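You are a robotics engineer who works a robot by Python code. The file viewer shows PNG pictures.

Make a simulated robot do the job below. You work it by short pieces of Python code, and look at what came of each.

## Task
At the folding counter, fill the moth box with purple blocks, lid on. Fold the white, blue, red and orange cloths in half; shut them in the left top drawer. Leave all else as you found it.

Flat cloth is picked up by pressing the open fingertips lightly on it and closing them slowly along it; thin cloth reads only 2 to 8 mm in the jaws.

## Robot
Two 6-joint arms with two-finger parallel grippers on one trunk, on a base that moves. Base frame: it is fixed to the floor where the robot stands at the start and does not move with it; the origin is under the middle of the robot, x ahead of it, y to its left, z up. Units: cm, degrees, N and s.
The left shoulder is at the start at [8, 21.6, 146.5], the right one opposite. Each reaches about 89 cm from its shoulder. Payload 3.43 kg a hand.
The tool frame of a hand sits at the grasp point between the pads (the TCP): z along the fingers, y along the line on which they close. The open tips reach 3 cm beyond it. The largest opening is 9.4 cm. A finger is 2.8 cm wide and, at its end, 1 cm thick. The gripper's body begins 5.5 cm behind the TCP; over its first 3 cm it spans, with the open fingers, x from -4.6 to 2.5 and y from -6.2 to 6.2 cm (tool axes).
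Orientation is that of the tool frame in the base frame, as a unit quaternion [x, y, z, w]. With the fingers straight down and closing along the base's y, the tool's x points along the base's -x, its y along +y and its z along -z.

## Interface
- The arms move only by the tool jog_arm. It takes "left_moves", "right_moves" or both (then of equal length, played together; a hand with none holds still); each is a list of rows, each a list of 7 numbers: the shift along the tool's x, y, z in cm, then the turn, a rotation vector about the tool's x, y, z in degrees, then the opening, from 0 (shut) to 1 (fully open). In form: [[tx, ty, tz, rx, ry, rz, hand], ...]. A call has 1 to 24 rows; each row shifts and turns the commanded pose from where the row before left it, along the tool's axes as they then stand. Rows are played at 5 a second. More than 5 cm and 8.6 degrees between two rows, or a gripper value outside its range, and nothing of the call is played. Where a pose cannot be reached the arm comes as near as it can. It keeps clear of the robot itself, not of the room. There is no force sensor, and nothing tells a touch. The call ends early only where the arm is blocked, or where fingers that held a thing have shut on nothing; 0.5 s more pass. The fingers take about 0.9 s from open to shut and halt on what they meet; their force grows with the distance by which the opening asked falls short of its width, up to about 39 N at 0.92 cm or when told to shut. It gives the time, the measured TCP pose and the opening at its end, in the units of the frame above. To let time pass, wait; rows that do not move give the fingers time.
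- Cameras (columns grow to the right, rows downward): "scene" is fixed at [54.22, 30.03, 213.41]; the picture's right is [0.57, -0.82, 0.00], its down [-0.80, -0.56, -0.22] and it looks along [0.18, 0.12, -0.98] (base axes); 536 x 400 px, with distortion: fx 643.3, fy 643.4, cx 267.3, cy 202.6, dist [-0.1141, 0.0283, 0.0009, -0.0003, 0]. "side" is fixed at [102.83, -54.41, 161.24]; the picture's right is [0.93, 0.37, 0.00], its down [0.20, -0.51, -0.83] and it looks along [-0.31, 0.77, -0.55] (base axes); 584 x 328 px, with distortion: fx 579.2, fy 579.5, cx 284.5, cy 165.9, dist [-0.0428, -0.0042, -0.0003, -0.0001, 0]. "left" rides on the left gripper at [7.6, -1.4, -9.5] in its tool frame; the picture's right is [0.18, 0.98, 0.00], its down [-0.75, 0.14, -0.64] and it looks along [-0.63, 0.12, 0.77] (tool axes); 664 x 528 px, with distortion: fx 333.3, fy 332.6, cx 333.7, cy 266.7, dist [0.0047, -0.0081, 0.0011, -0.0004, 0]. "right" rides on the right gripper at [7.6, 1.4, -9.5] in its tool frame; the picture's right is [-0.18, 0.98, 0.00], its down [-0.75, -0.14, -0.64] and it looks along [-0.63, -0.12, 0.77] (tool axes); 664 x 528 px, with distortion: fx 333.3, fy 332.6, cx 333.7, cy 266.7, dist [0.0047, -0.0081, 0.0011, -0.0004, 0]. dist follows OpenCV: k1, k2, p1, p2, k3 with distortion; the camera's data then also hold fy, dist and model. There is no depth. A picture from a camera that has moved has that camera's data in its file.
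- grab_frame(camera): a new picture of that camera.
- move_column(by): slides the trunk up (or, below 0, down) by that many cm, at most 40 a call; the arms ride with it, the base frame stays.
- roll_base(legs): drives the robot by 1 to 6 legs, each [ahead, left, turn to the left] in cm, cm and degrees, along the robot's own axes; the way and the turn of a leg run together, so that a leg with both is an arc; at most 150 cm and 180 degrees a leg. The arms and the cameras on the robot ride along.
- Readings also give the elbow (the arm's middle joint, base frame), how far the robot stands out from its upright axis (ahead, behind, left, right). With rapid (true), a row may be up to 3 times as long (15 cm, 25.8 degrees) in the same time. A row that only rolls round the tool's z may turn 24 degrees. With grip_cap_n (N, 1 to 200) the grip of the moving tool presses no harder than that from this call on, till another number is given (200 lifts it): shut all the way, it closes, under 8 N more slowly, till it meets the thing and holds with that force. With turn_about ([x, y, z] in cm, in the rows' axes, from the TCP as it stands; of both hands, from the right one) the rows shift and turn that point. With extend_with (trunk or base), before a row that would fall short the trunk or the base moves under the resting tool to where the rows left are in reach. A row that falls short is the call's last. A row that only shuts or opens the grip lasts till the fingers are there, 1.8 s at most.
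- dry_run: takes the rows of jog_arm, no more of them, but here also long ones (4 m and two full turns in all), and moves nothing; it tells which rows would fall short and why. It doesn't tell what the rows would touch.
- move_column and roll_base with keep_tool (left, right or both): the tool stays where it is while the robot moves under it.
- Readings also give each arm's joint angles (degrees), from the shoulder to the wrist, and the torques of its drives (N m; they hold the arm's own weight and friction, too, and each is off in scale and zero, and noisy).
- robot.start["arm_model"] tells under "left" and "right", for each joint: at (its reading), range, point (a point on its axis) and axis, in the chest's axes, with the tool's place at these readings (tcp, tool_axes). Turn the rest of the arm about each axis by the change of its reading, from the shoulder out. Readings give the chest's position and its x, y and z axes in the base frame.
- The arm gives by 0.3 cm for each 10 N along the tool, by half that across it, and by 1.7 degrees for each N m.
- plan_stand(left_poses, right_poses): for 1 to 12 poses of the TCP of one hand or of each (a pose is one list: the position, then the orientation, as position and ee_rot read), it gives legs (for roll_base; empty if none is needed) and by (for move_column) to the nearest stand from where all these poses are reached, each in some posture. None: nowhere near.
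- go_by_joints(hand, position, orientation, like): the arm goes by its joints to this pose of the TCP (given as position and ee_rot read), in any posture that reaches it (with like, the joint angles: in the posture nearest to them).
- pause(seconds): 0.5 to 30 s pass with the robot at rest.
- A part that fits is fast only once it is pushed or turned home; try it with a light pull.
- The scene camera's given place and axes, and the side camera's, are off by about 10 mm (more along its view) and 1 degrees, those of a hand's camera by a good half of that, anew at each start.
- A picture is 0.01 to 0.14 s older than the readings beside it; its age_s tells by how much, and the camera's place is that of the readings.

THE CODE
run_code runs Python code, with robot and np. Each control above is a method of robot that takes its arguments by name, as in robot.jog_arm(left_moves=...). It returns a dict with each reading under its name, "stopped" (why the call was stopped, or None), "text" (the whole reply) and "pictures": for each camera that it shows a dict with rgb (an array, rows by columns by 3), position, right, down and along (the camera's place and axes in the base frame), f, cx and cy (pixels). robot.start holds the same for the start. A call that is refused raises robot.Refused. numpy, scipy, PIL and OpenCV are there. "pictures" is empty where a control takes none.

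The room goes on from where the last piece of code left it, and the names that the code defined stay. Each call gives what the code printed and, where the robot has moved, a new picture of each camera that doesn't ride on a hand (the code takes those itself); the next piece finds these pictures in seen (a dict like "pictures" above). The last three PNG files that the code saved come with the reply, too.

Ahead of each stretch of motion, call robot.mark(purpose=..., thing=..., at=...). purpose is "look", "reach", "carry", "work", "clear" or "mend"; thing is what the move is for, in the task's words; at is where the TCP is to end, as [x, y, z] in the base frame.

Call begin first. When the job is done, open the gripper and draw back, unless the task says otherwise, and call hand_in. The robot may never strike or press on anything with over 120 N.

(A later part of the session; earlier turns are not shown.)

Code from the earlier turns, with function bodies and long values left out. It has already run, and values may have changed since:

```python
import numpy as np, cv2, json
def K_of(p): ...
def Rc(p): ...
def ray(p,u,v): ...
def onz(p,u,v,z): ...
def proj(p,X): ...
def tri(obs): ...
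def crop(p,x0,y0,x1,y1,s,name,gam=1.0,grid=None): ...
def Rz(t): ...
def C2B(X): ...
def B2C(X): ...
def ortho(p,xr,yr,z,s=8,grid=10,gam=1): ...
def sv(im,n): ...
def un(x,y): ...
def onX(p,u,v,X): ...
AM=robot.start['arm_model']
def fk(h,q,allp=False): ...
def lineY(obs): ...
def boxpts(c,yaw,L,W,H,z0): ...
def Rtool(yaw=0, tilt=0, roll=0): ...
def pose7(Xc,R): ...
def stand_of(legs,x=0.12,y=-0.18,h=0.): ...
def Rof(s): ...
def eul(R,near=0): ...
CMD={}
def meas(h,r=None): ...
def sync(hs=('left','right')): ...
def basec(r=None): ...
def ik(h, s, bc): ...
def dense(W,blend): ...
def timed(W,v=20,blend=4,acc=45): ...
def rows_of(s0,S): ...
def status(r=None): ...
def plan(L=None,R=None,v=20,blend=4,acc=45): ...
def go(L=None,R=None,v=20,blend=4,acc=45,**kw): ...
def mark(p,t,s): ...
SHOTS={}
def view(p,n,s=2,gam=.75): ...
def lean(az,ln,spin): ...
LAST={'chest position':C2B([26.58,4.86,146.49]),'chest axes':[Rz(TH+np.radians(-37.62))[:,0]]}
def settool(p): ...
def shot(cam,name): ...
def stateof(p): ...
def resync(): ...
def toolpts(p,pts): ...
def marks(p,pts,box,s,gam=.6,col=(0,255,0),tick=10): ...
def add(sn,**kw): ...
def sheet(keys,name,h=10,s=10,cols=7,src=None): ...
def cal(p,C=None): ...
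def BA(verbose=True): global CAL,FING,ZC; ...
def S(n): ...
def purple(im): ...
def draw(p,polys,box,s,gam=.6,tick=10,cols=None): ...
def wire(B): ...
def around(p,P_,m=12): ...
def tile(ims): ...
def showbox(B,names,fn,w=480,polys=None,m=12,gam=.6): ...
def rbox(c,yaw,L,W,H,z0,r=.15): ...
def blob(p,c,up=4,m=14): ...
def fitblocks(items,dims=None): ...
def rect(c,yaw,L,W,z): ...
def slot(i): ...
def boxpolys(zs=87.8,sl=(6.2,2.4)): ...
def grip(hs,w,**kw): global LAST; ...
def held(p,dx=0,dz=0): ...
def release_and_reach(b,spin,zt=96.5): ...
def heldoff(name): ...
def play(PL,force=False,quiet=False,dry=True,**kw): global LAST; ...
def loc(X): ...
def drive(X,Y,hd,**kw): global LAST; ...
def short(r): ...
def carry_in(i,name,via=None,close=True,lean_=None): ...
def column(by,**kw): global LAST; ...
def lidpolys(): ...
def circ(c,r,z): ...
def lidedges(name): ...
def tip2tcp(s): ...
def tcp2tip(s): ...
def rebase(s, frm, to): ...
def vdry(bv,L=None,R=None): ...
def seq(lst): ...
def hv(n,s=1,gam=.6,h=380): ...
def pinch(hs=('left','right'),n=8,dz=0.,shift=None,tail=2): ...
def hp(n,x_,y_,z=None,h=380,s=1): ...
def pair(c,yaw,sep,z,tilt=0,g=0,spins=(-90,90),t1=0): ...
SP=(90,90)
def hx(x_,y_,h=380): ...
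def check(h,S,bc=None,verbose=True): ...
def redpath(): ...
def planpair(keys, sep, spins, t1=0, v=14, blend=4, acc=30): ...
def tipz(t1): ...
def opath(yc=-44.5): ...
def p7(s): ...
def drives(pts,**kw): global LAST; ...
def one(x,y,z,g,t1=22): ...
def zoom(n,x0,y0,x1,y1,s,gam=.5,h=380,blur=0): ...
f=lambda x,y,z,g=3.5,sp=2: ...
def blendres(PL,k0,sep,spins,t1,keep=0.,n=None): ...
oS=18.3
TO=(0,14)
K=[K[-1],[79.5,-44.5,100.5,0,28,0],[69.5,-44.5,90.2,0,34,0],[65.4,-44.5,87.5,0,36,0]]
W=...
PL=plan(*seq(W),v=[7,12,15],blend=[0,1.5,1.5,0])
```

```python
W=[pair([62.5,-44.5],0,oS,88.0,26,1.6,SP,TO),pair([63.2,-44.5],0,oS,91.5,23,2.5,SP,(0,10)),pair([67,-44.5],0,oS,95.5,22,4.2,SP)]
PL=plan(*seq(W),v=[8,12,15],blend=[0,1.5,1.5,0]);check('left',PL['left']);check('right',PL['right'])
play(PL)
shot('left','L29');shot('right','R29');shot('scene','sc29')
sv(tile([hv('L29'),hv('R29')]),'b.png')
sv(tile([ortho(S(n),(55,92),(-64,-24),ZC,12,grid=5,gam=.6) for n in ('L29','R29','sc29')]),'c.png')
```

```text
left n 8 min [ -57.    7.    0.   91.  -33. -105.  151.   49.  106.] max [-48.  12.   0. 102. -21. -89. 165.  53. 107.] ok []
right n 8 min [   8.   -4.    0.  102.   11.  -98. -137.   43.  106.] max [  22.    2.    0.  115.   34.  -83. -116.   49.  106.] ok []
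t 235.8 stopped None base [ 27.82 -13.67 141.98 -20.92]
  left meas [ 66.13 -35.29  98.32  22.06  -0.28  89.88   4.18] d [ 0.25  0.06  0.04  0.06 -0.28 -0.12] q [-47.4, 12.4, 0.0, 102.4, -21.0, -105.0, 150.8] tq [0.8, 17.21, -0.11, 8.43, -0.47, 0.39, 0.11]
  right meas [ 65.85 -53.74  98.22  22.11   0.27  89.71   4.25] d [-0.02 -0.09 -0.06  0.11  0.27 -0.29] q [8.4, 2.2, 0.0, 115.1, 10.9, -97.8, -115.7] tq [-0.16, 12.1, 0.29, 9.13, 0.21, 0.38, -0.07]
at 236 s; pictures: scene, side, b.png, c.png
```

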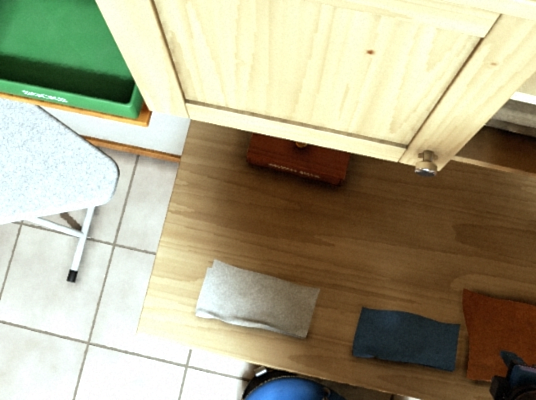

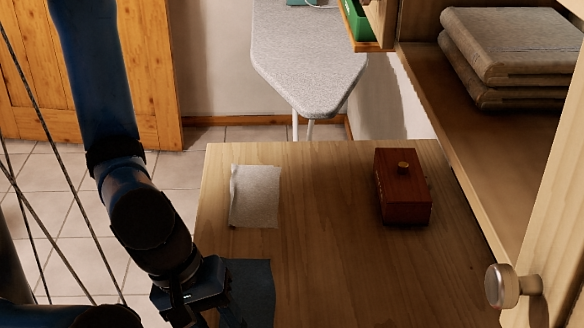

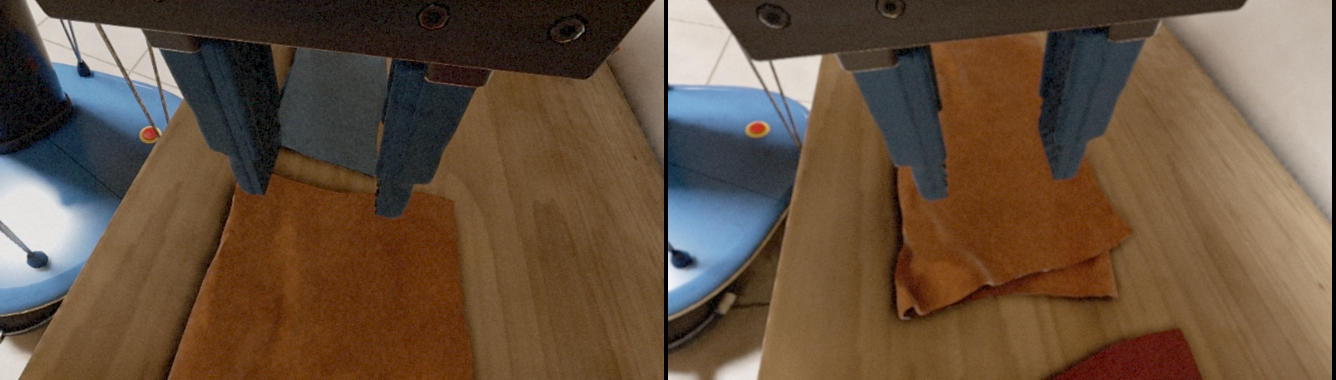

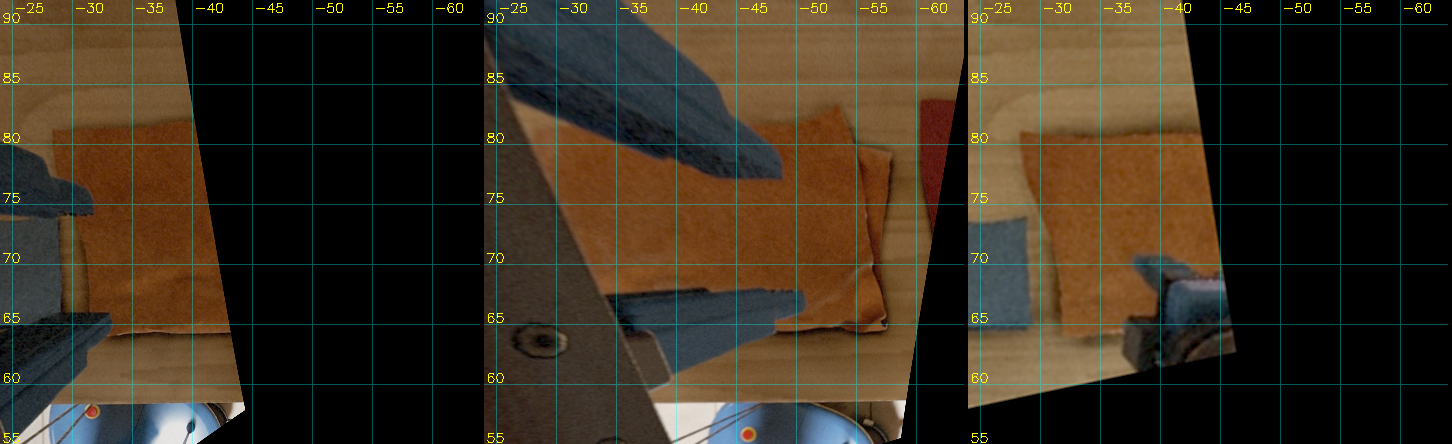

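```python
ims=[ortho(S(n),(-80,70),(-130,60),0,2.4,grid=20,gam=.8) for n in ('L29','R29','L16','R16','L20','R28','L15','R15','L11')]
sv(np.vstack([tile(ims[0:3]),tile(ims[3:6]),tile(ims[6:9])]),'a.png')
KN=np.array([57.3,-34.7,72.85])
print('top knob',B2C(tri([(S('right0'),*un(826,651)),(S('R28'),*hx(812-668,99))])[0]),tri([(S('right0'),*un(826,651)),(S('R28'),*hx(812-668,99))])[1])
def kp(dx,tilt=38,g=0,back=0): 
    z=np.array([np.sin(np.radians(tilt)),0,-np.cos(np.radians(tilt))]);p=KN+z*(1.4-back)-np.array([np.cos(np.radians(.6)),np.sin(np.radians(.6)),0])*dx
    return tip2tcp(np.r_[p,lean(.6,tilt,.6),g])
for bv in ([-3,-56.3,142,0],[-1,-56.3,142,0],[-5,-56.3,140,0]):
    print(bv);vdry(bv,L=[kp(0,g=6,back=6),kp(0),kp(15),kp(25),kp(30),kp(34),kp(37)])
for X in (-20,-35):
    r=robot.plan_stand(left_poses=[pose7([X+25,-35,95],Rtool(0,0)),pose7([X+55,-35,95],Rtool(0,0))],right_poses=[pose7([X+25,-78,95],Rtool(0,0)),pose7([X+55,-78,95],Rtool(0,0))])
    print(X,r['by'],stand_of(r['legs'],*LAST['robot x, y, heading']) if r['legs'] is not None else None)
```

```text
top knob [ 57.55 -34.69  72.61] [0.05, 0.05]
[-3, -56.3, 142, 0]
left n 7 min [-16. -42.   0.  51. -33. -39.   1.  52. 106.] max [ -0.  13.   0.  94.  -1. -18.  45.  65. 112.] ok []
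    every row is in reach
[-1, -56.3, 142, 0]
left n 7 min [-119.  -43.    0.   56.  -34.  -75.    1.   52.  106.] max [ -0.   9.   0.  94.  -1. -17. 135.  63. 113.] BAD [(6, 'j0 -119')]
    left hand would fall short: row 7 (row 7: the arm can't take that pose from this posture; short by 0.8 cm and 0.0 degrees; another posture of the arm reaches the last pose; with extend_with the robot looks for a place from which the rows are in reach)
[-5, -56.3, 140, 0]
left n 7 min [ -8. -41.   0.  53. -14. -42.   1.  50. 104.] max [ -0.  15.   0.  99.  -1. -21.  20.  64. 110.] ok []
    every row is in reach
-20 None None
-35 None None
at 236 s; pictures: scene, side, a.png
```

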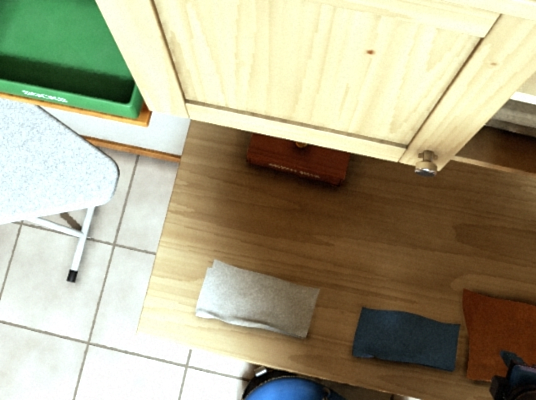

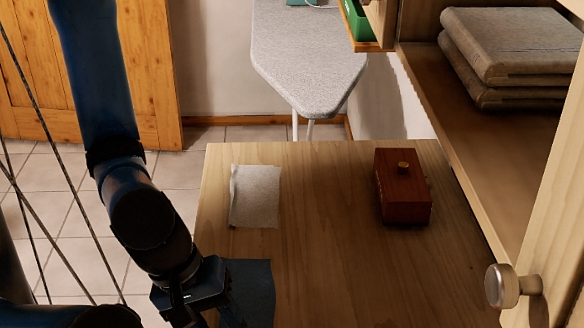

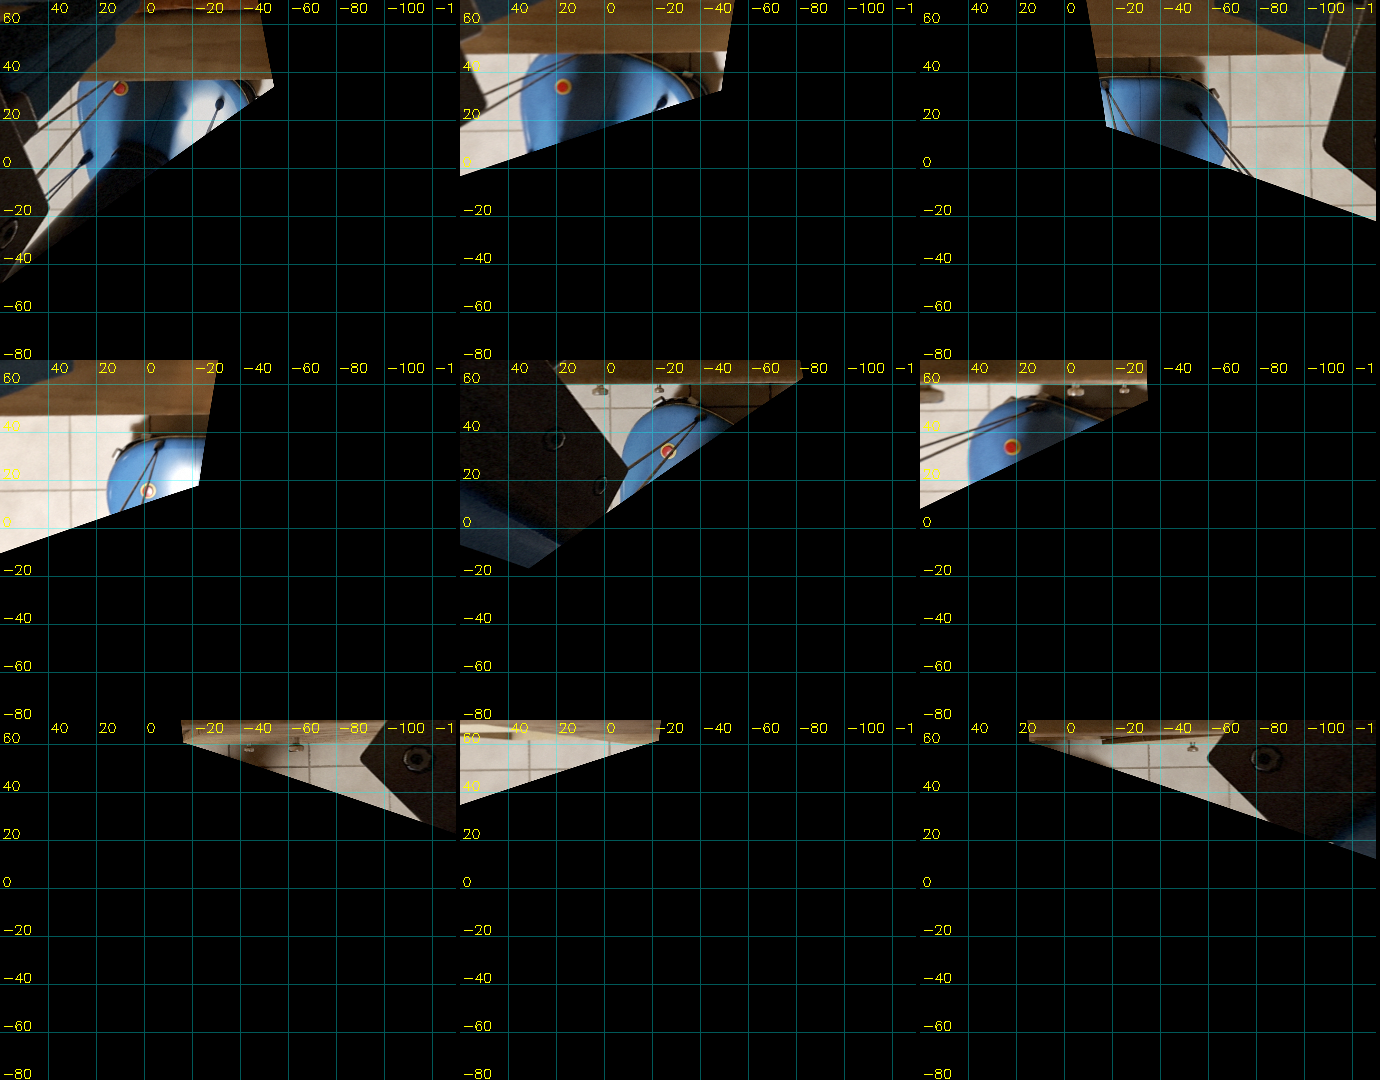

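```python
status()
print(basec(), meas('left'), meas('right'))
```

```text
t 235.8 stopped None base [ 27.82 -13.67 141.98 -20.92]
  left meas [ 66.13 -35.29  98.32  22.06  -0.28  89.88   4.18] d [ 0.25  0.06  0.04  0.06 -0.28 -0.12] q [-47.4, 12.4, 0.0, 102.4, -21.0, -105.0, 150.8] tq [0.8, 17.21, -0.11, 8.43, -0.47, 0.39, 0.11]
  right meas [ 65.85 -53.74  98.22  22.11   0.27  89.71   4.25] d [-0.02 -0.09 -0.06  0.11  0.27 -0.29] q [8.4, 2.2, 0.0, 115.1, 10.9, -97.8, -115.7] tq [-0.16, 12.1, 0.29, 9.13, 0.21, 0.38, -0.07]
[ 27.82 -13.67 141.98 -20.92] [ 66.13 -35.29  98.32  22.06  -0.28  89.88   4.18] [ 65.85 -53.74  98.22  22.11   0.27  89.71   4.25]
at 236 s; pictures: none, as the robot has not moved
```

```python
shot('scene','sc30');shot('side','sd30');shot('left','L30');shot('right','R30')
sv(tile([cv2.resize(SHOTS['sc30']['rgb'],None,fx=1.5,fy=1.5),cv2.resize(SHOTS['sd30']['rgb'],None,fx=1.5,fy=1.5)]),'a.png')
sv(tile([hv('L30',h=528),hv('R30',h=528)]),'b.png')
sv(tile([hv('left0',h=528),hv('right0',h=528)]),'c.png')
print(SHOTS['left0']['position'],SHOTS['left0']['along'])
```

```text
[ 25.53  44.18 107.04] [ 0.63  0.12 -0.77]
at 236 s; pictures: a.png, b.png, c.png
```

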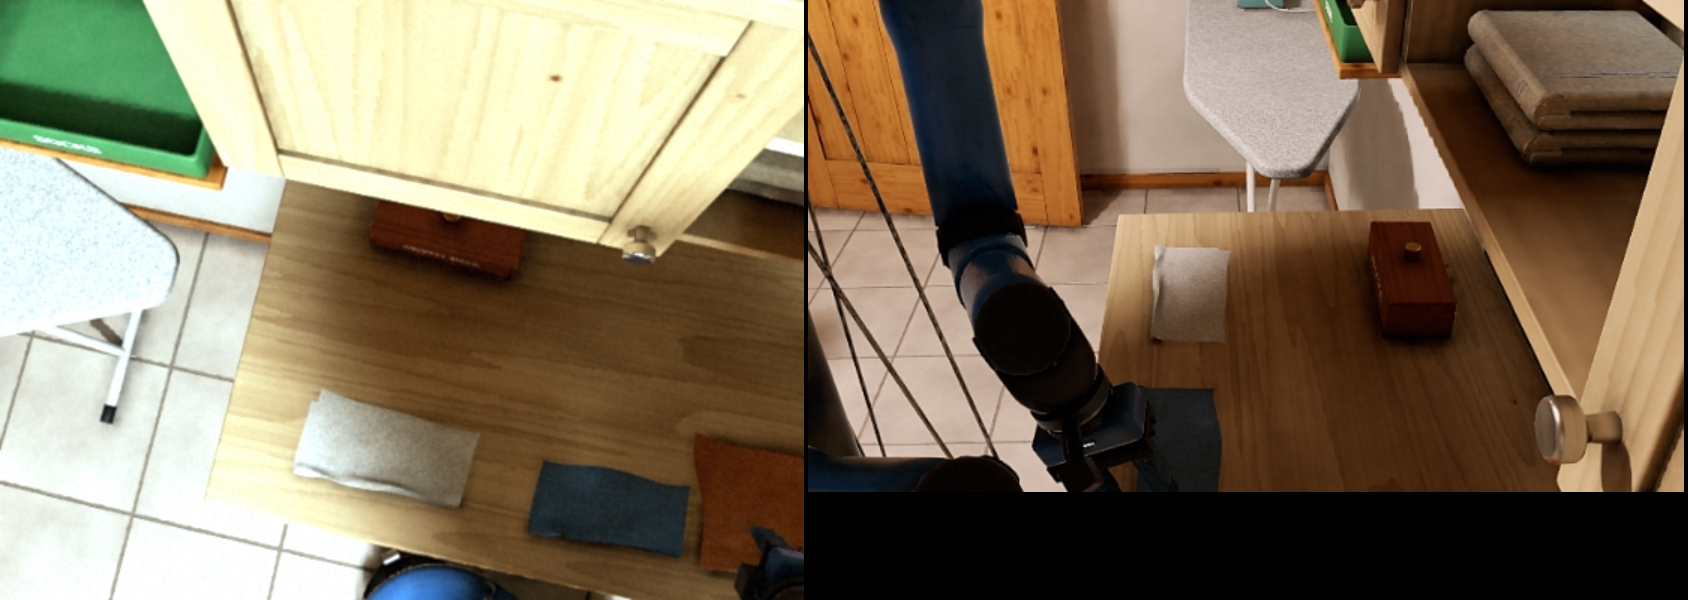

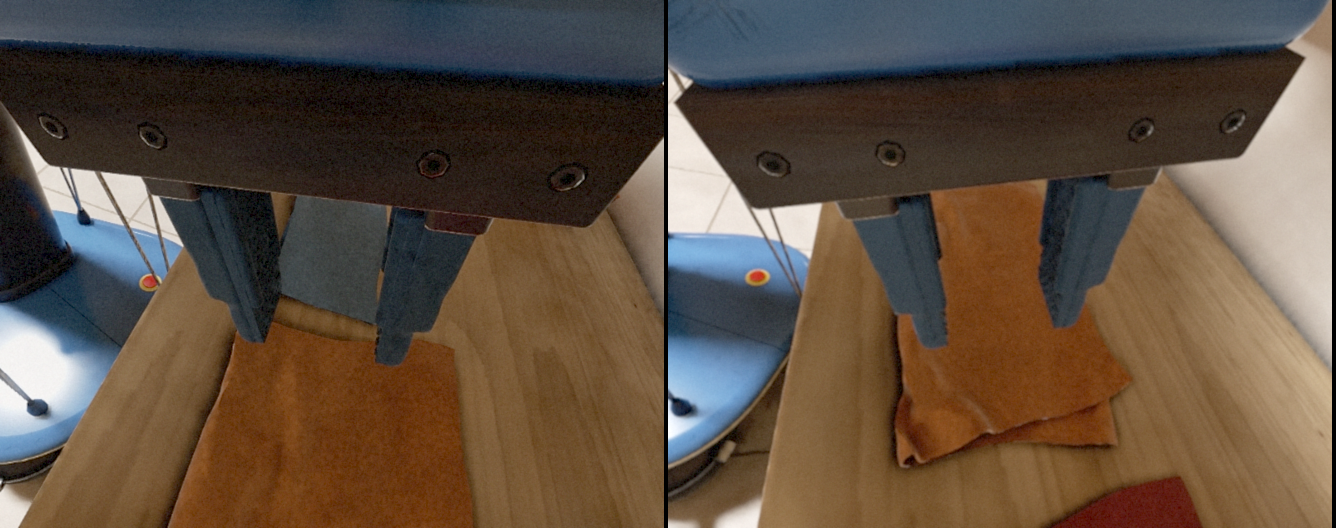

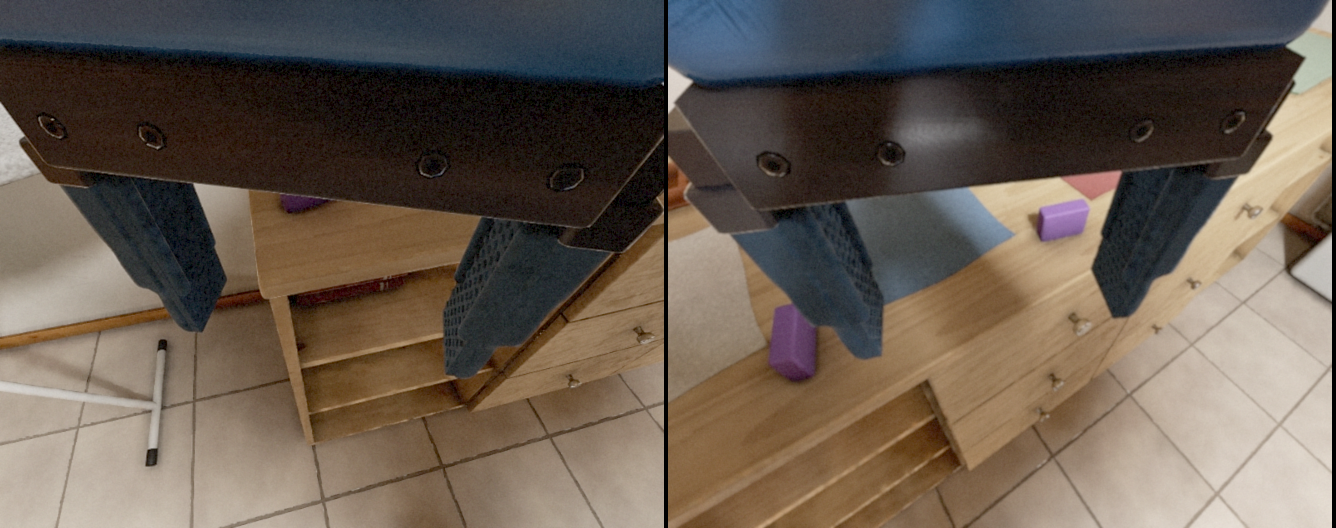

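```python
a=ortho(S('R30'),(56,90),(-66,-24),ZC,s=18,grid=5,gam=.6)
b=ortho(S('L30'),(56,90),(-66,-24),ZC,s=18,grid=5,gam=.6)
sv(tile([b,a]),'a.png')
sv(ortho(S('sc30'),(54,92),(-45,30),ZC,s=12,grid=5,gam=.8),'b.png')
sv(hv('R30',s=2.2,h=260),'c.png')
```

```text
at 236 s; pictures: a.png, b.png, c.png
```

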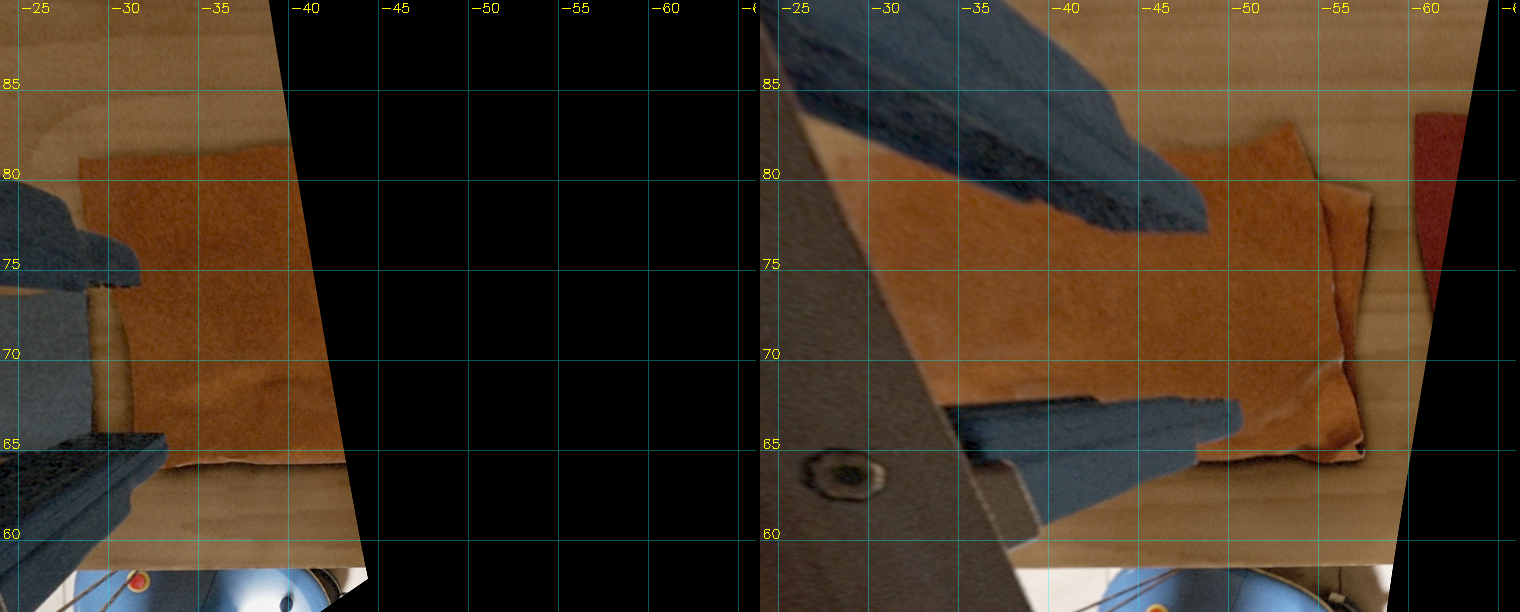

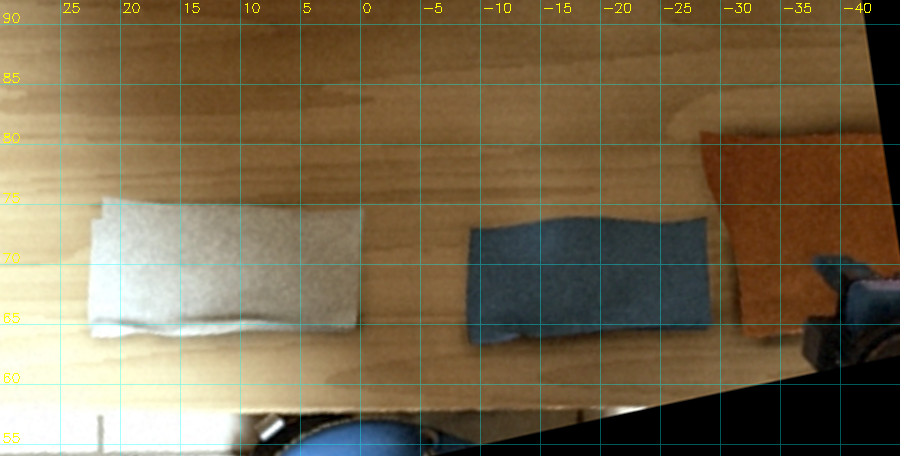

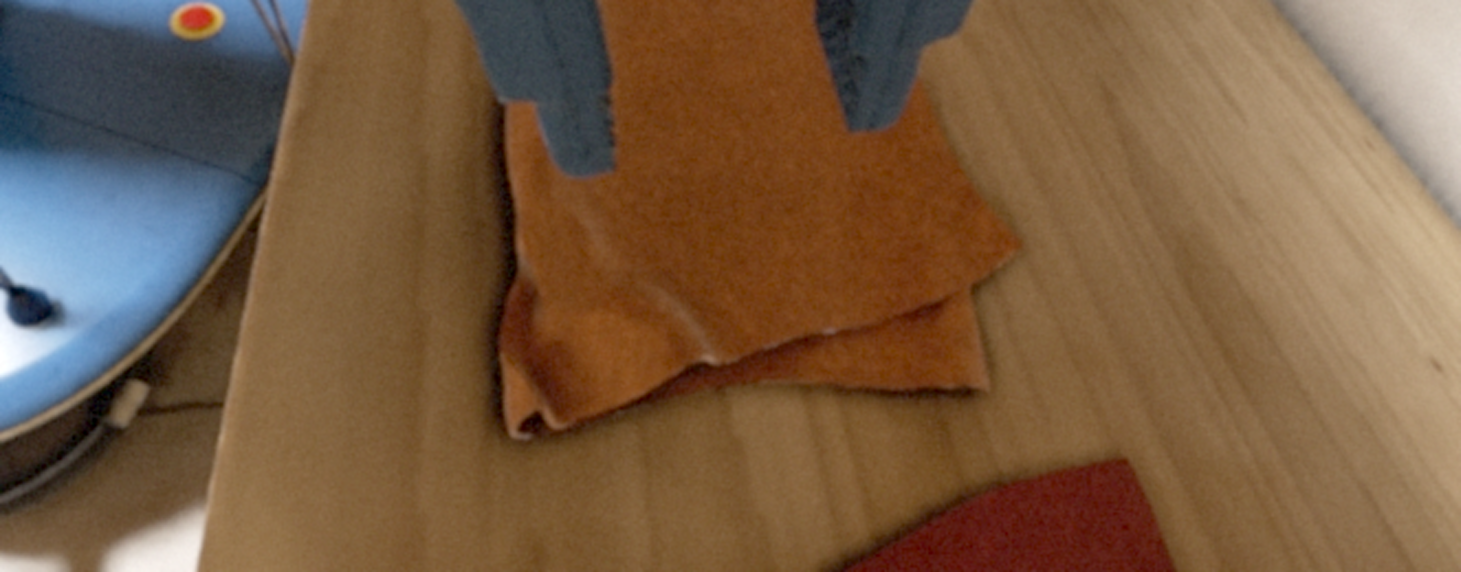

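```python
ims=[]
for n in ['L27','L28','L29']:
    ims.append(ortho(S(n),(56,100),(-60,-20),ZC,s=12,grid=5,gam=.6))
sv(tile(ims),'a.png')
ims=[]
for n in ['R27','R28','R29']:
    ims.append(ortho(S(n),(56,100),(-66,-26),ZC,s=12,grid=5,gam=.6))
sv(tile(ims),'b.png')
ims=[]
for n in ['sc26','sc28','sc29','sc30']:
    ims.append(ortho(S(n),(56,100),(-46,-20),ZC,s=14,grid=5,gam=.7))
sv(tile(ims),'c.png')
for n in ['L27','L28','L29','R27','R28','R29']: print(n,stateof(SHOTS[n]).round(1))
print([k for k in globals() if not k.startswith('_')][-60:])
```

```text
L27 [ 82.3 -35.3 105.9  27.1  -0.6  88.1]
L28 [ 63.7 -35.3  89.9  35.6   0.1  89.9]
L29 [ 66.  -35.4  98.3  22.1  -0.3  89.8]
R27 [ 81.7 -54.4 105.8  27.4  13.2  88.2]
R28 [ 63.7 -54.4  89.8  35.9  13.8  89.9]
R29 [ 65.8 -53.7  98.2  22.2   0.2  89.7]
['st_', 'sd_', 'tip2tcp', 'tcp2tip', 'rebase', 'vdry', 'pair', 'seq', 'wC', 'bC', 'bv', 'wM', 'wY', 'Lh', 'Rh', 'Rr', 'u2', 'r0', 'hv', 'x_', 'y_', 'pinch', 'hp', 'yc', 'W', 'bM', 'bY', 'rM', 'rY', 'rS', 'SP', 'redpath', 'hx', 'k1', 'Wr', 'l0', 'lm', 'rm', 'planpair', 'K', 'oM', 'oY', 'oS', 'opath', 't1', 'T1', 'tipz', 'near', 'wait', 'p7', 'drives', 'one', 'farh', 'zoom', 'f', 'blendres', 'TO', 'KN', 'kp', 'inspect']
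at 236 s; pictures: a.png, b.png, c.png
```

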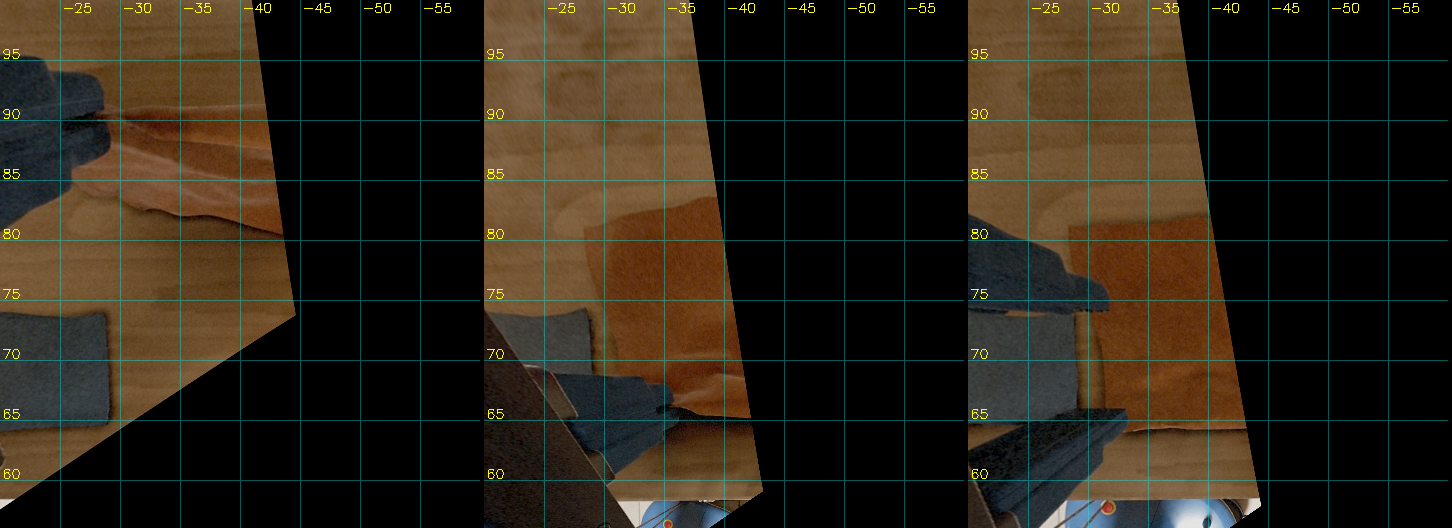

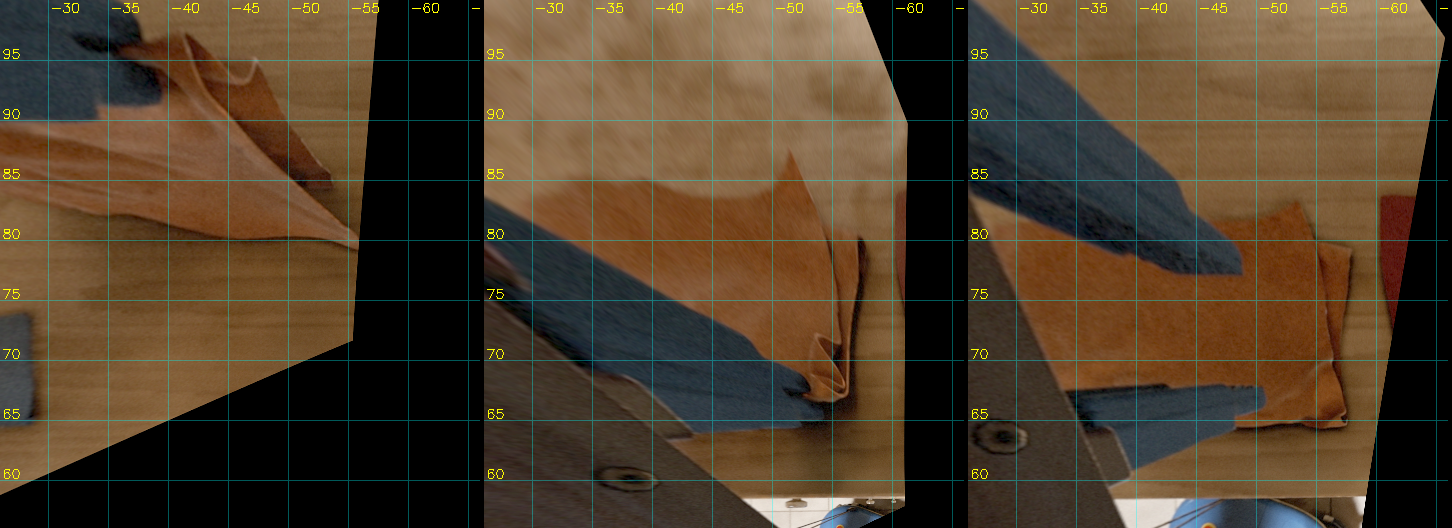

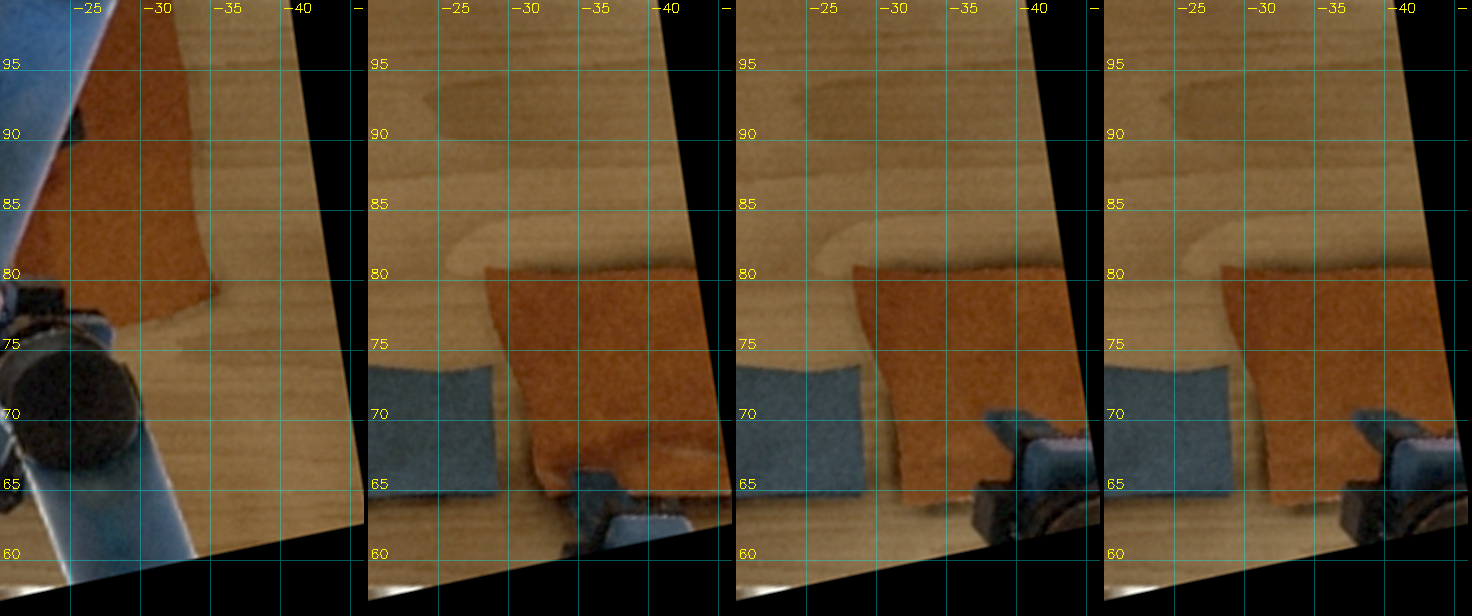

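```python
bv=np.array([-4.,-13.2,142,0])
b=basec()
l0=rebase(CMD['left'],b,bv);r0=rebase(CMD['right'],b,bv);print(l0.round(1),r0.round(1))
pre=kp(0,g=5.2,back=7);print(pre.round(1),kp(0).round(1))
Lk=np.array([47,-9,104,12,0,-90,3.5])
Rw=[pre,kp(0,g=5.2)]+[kp(d) for d in (10,20,30,35,38)]
check('right',Rw,bv);check('left',[l0,(l0+Lk)/2,Lk],bv)
for s in Rw: 
    k=ik('right',s,bv);print(k[0].round(),k[1].round(1),round(k[3],1))
for s in [l0,(l0+Lk)/2,Lk]: 
    k=ik('left',s,bv);print(k[0].round(),k[1].round(1),round(k[3],1))
print(AM['left']['range'],AM['right']['range'])
vdry(bv,R=[(r0+pre)/2]+Rw)
vdry(bv,L=[(l0+Lk)/2,Lk])
```

```text
[ 39.3 -19.9  98.3  20.7   7.7 109.5   4.2] [ 45.8 -37.   98.3  20.7   7.7 109.5   4.2]
[ 52.  -34.7  79.6  38.    0.4   0.5   5.2] [ 56.3 -34.7  74.1  38.    0.4   0.5   0. ]
right n 7 min [  0. -42.   0.  48.   1. -40. -44.  52. 106.] max [ 16.  15.   0.  94.  32. -18.  -1.  65. 112.] ok []
left n 3 min [ -48.   12.    0.  102.  -21. -114.  -69.   46.  107.] max [ -24.   18.    0.  108.   -5. -105.  151.   49.  109.] BAD [(2, 'j5 -114')]
[  0.   2.   0.  76.   1. -40.  -1.] [  9.1 -34.8 105.9] 58.2
[  0.  15.   0.  48.   1. -25.  -2.] [ 17.1 -34.8 108. ] 65.2
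[  0.  -3.   0.  71.   1. -30.  -2.] [  5.6 -34.8 105.6] 59.7
[  1. -18.   0.  85.   2. -28.  -3.] [ -3.9 -34.7 106.4] 55.4
[  2. -32.   0.  92.   5. -22.  -7.] [-12.  -34.1 109.3] 52.6
[  5. -38.   0.  94.  12. -18. -16.] [-15.4 -32.9 111.2] 52.0
[ 16. -42.   0.  94.  32. -19. -44.] [-16.5 -29.1 112.4] 51.8
[ -48.   12.    0.  102.  -21. -105.  151.] [ 11.7  -0.1 107.4] 48.6
[ -36.   14.    0.  107.  -13. -109.   40.] [ 13.8   1.3 107.6] 46.4
[ -24.   18.    0.  108.   -5. -114.  -69.] [ 17.2   2.4 108.6] 46.1
[[-107.0, 107.0], [-66.0, 124.0], [0.0, 0.0], [2.0, 147.0], [-164.0, 164.0], [-115.0, 115.0], [-172.0, 172.0]] [[-107.0, 107.0], [-66.0, 124.0], [0.0, 0.0], [2.0, 147.0], [-164.0, 164.0], [-115.0, 115.0], [-172.0, 172.0]]
right n 8 min [  0. -42.   0.  48.   1. -70. -61.  50. 106.] max [ 16.  15.   0. 100.  32. -18.  -1.  65. 112.] ok []
    right hand would fall short: row 8 (row 8: the arm would meet the robot's body; short by 0.8 cm and 0.0 degrees; no clear posture reaches the last pose from here; it does with the base 10.0 cm ahead and 0.0 to the left; it does with the tool turned by [-12.0, 0.0, -9.0] degrees about the base axes; with extend_with the robot looks for a place from which the rows are in reach)
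left n 2 min [ -36.   14.    0.  107.  -13. -114.  -69.   46.  108.] max [ -24.   18.    0.  108.   -5. -109.   40.   46.  109.] BAD [(1, 'j5 -114')]
    every row is in reach
at 236 s; pictures: scene, side
```

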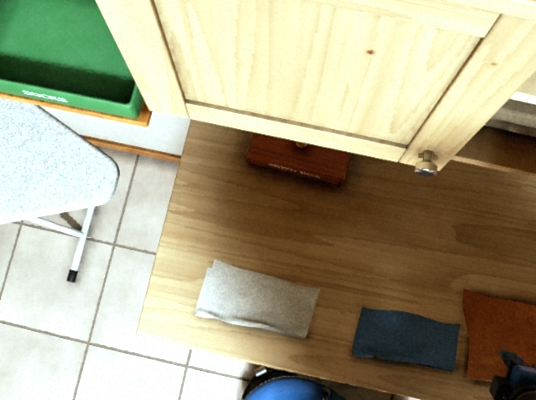

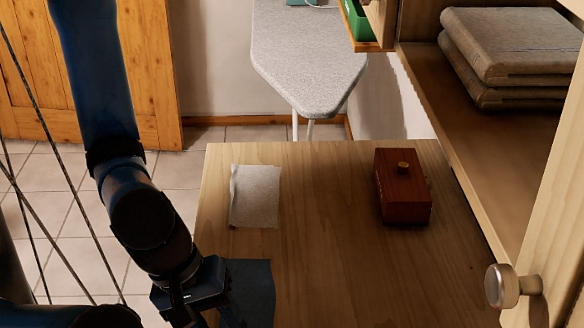

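```python
bv=np.array([-5.5,-13.9,142,0])
b=basec()
l0=rebase(CMD['left'],b,bv);r0=rebase(CMD['right'],b,bv)
Rw=[pre,kp(0,g=5.2)]+[kp(d) for d in (10,20,30,35,38,40)]
vdry(bv,R=[(r0+pre)/2]+Rw)
mark('reach','left top drawer knob',kp(0))
r=drive(-5.5,-13.9,0)
shot('left','L31');shot('right','R31')
sv(tile([hv('L31',h=528),hv('R31',h=528)]),'a.png')
```

```text
right n 9 min [ -9. -42.   0.  42. -20. -69. -60.  50. 106.] max [  3.  19.   0.  98.   6. -15.  27.  66. 113.] ok []
    every row is in reach
t 238.2 stopped None base [ -5.37 -13.72 141.98  -0.17]
  left meas [ 37.98 -20.38  98.13  20.71   7.38 109.24   4.18] d [0. 0. 0. 0. 0. 0.] q [-47.4, 12.3, 0.0, 102.3, -21.0, -104.9, 150.9] tq [0.55, 17.21, -0.19, 8.66, -0.39, 0.21, 0.04]
  right meas [ 44.35 -37.76  98.12  20.57   7.87 109.16   4.25] d [0. 0. 0. 0. 0. 0.] q [8.4, 2.3, 0.0, 115.0, 10.9, -97.8, -115.7] tq [0.48, 13.28, 0.18, 8.52, 0.31, 0.29, -0.04]
[54.0, 36.0, 36.0, 36.0] []
settle [array([-0.17, -0.11, -0.03]), array([-0.04,  0.06, -0.  ])]
at 238 s; pictures: scene, side, a.png
```

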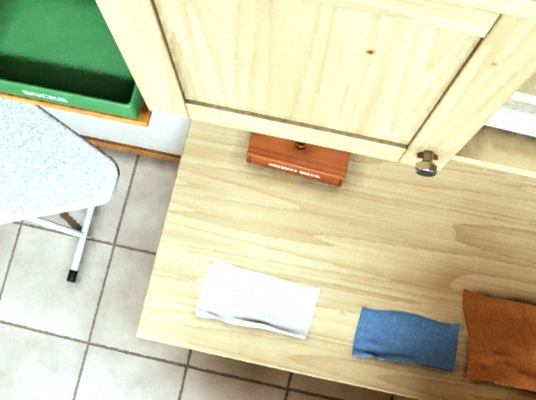

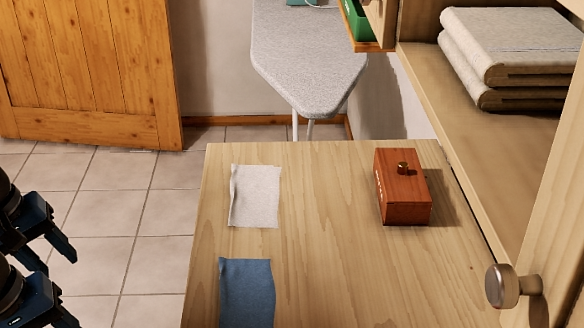

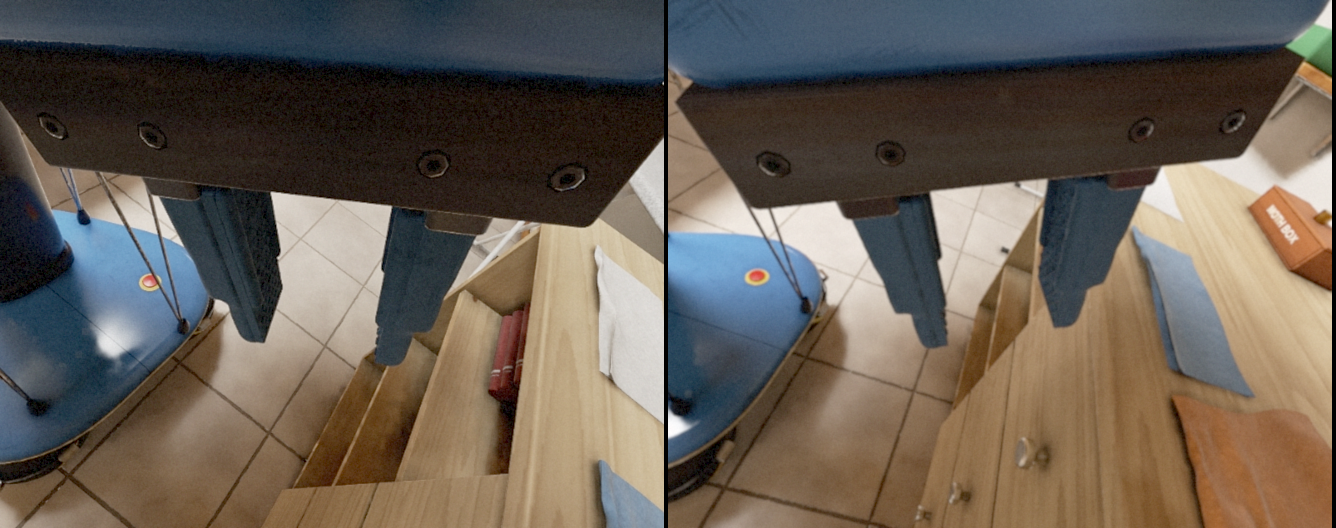

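```python
p=S('R31')
def hq(n,X,h=528):
    uv=proj(S(n),C2B(np.atleast_2d(np.array(X,float))));return np.c_[663-uv[:,0],h-1-uv[:,1]]
print(hq('R31',KN), hq('right0',KN))
sv(tile([zoom('R31',320,410,420,500,8,gam=.7,h=528),zoom('right0',380,290,450,360,10,gam=.7,h=528)]),'a.png')
print(B2C(p['position']))
```

```text
[[358.01 451.51]] [[413.99 325.45]]
[ 42.46 -46.32 106.35]
at 238 s; pictures: a.png
```

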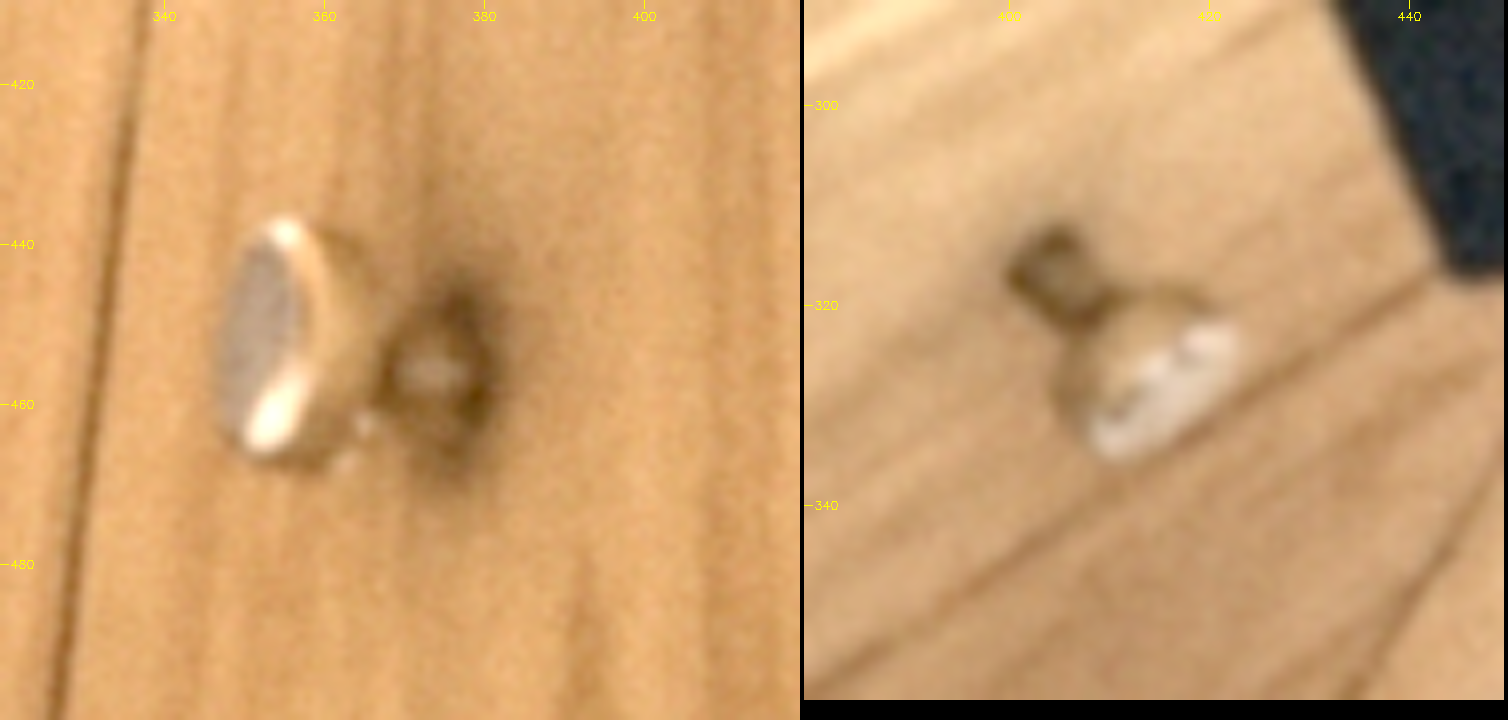

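```python
Lk=np.array([46,-9,102,16,0,-90,3.5])
Lm=CMD['left']+(Lk-CMD['left'])*np.array([.85,.85,.85,.85,.85,.66,.85])
mid=(CMD['right']+pre)/2+np.array([-2,0,0,0,0,0,0])
PL=plan(L=[(CMD['left']+Lm)/2,Lm],R=[mid,pre],v=22,blend=20)
print(len(PL['left']));check('left',PL['left']);check('right',PL['right'])
mark('reach','left top drawer knob',kp(0))
play(PL)
shot('right','R32');shot('left','L32')
print(hq('R32',KN))
sv(tile([hv('L32',h=528),hv('R32',h=528)]),'a.png')
```

```text
19
left n 19 min [ -47.   12.    0.  102.  -21. -107.    2.   46.  107.] max [ -27.   13.    0.  108.   -9. -105.  149.   48.  108.] ok []
right n 19 min [  -1.   -2.    0.   73.   -0.  -97. -114.   43.  106.] max [  8.   5.   0. 115.  11. -40.   0.  59. 106.] ok []
t 242.5 stopped None base [ -5.69 -13.76 141.98  -0.17]
  left meas [ 44.7  -10.61 101.53  16.7    0.97 -22.16   3.6 ] d [-0.07  0.11  0.12 -0.01 -0.14  0.11] q [-27.1, 13.4, 0.0, 108.3, -8.9, -107.1, 1.5] tq [0.59, 17.28, -0.15, 8.18, -0.21, 0.58, 0.0]
  right meas [ 51.84 -34.78  79.71  38.1    0.33   0.59   5.11] d [-0.16 -0.06  0.08  0.11 -0.04  0.12] q [-0.8, 4.7, 0.0, 73.1, 0.0, -39.7, -0.2] tq [-0.07, 13.69, 0.45, 9.98, 0.01, 0.47, 0.03]
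[[328.23 360.4 ]]
at 242 s; pictures: scene, side, a.png
```

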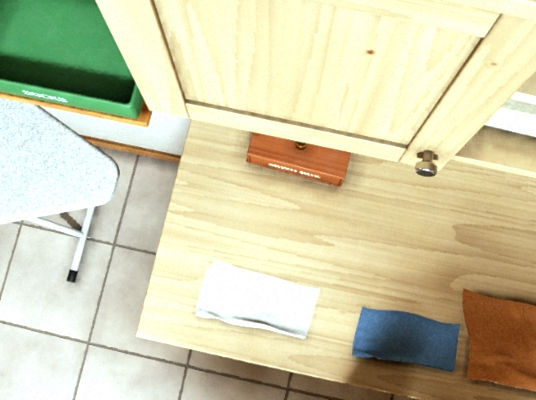

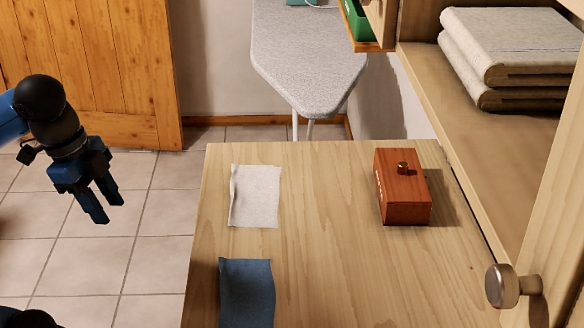

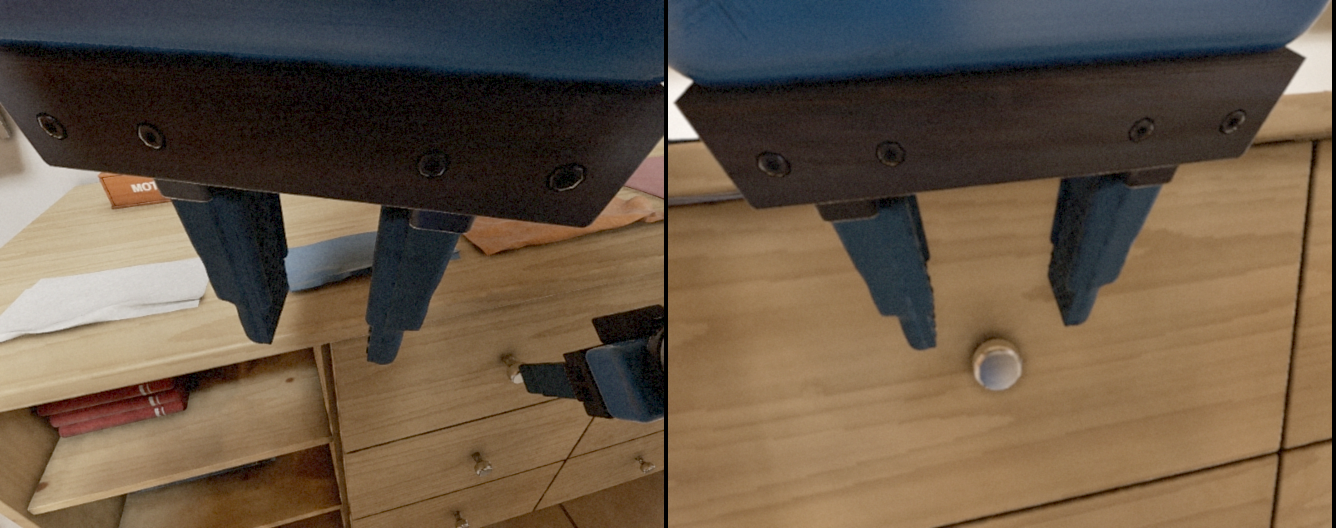

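```python
sv(tile([zoom('R32',290,325,370,405,9,gam=.7,h=528),zoom('L32',485,340,565,420,9,gam=.7,h=528)]),'a.png')
def tr(obs,h=528):
    X,res=tri([(S(n),663-x,h-1-y) for n,x,y in obs]);return B2C(X).round(2),res
print(tr([('R32',329,364.5),('R31',357,452)]))
print(tr([('R32',329,364.5),('R31',357,452),('right0',414,326.5)]))
```

```text
(array([ 57.3, -34.7,  72.6]), [0.02, 0.02])
(array([ 57.26, -34.71,  72.62]), [0.01, 0.03, 0.02])
at 242 s; pictures: a.png
```

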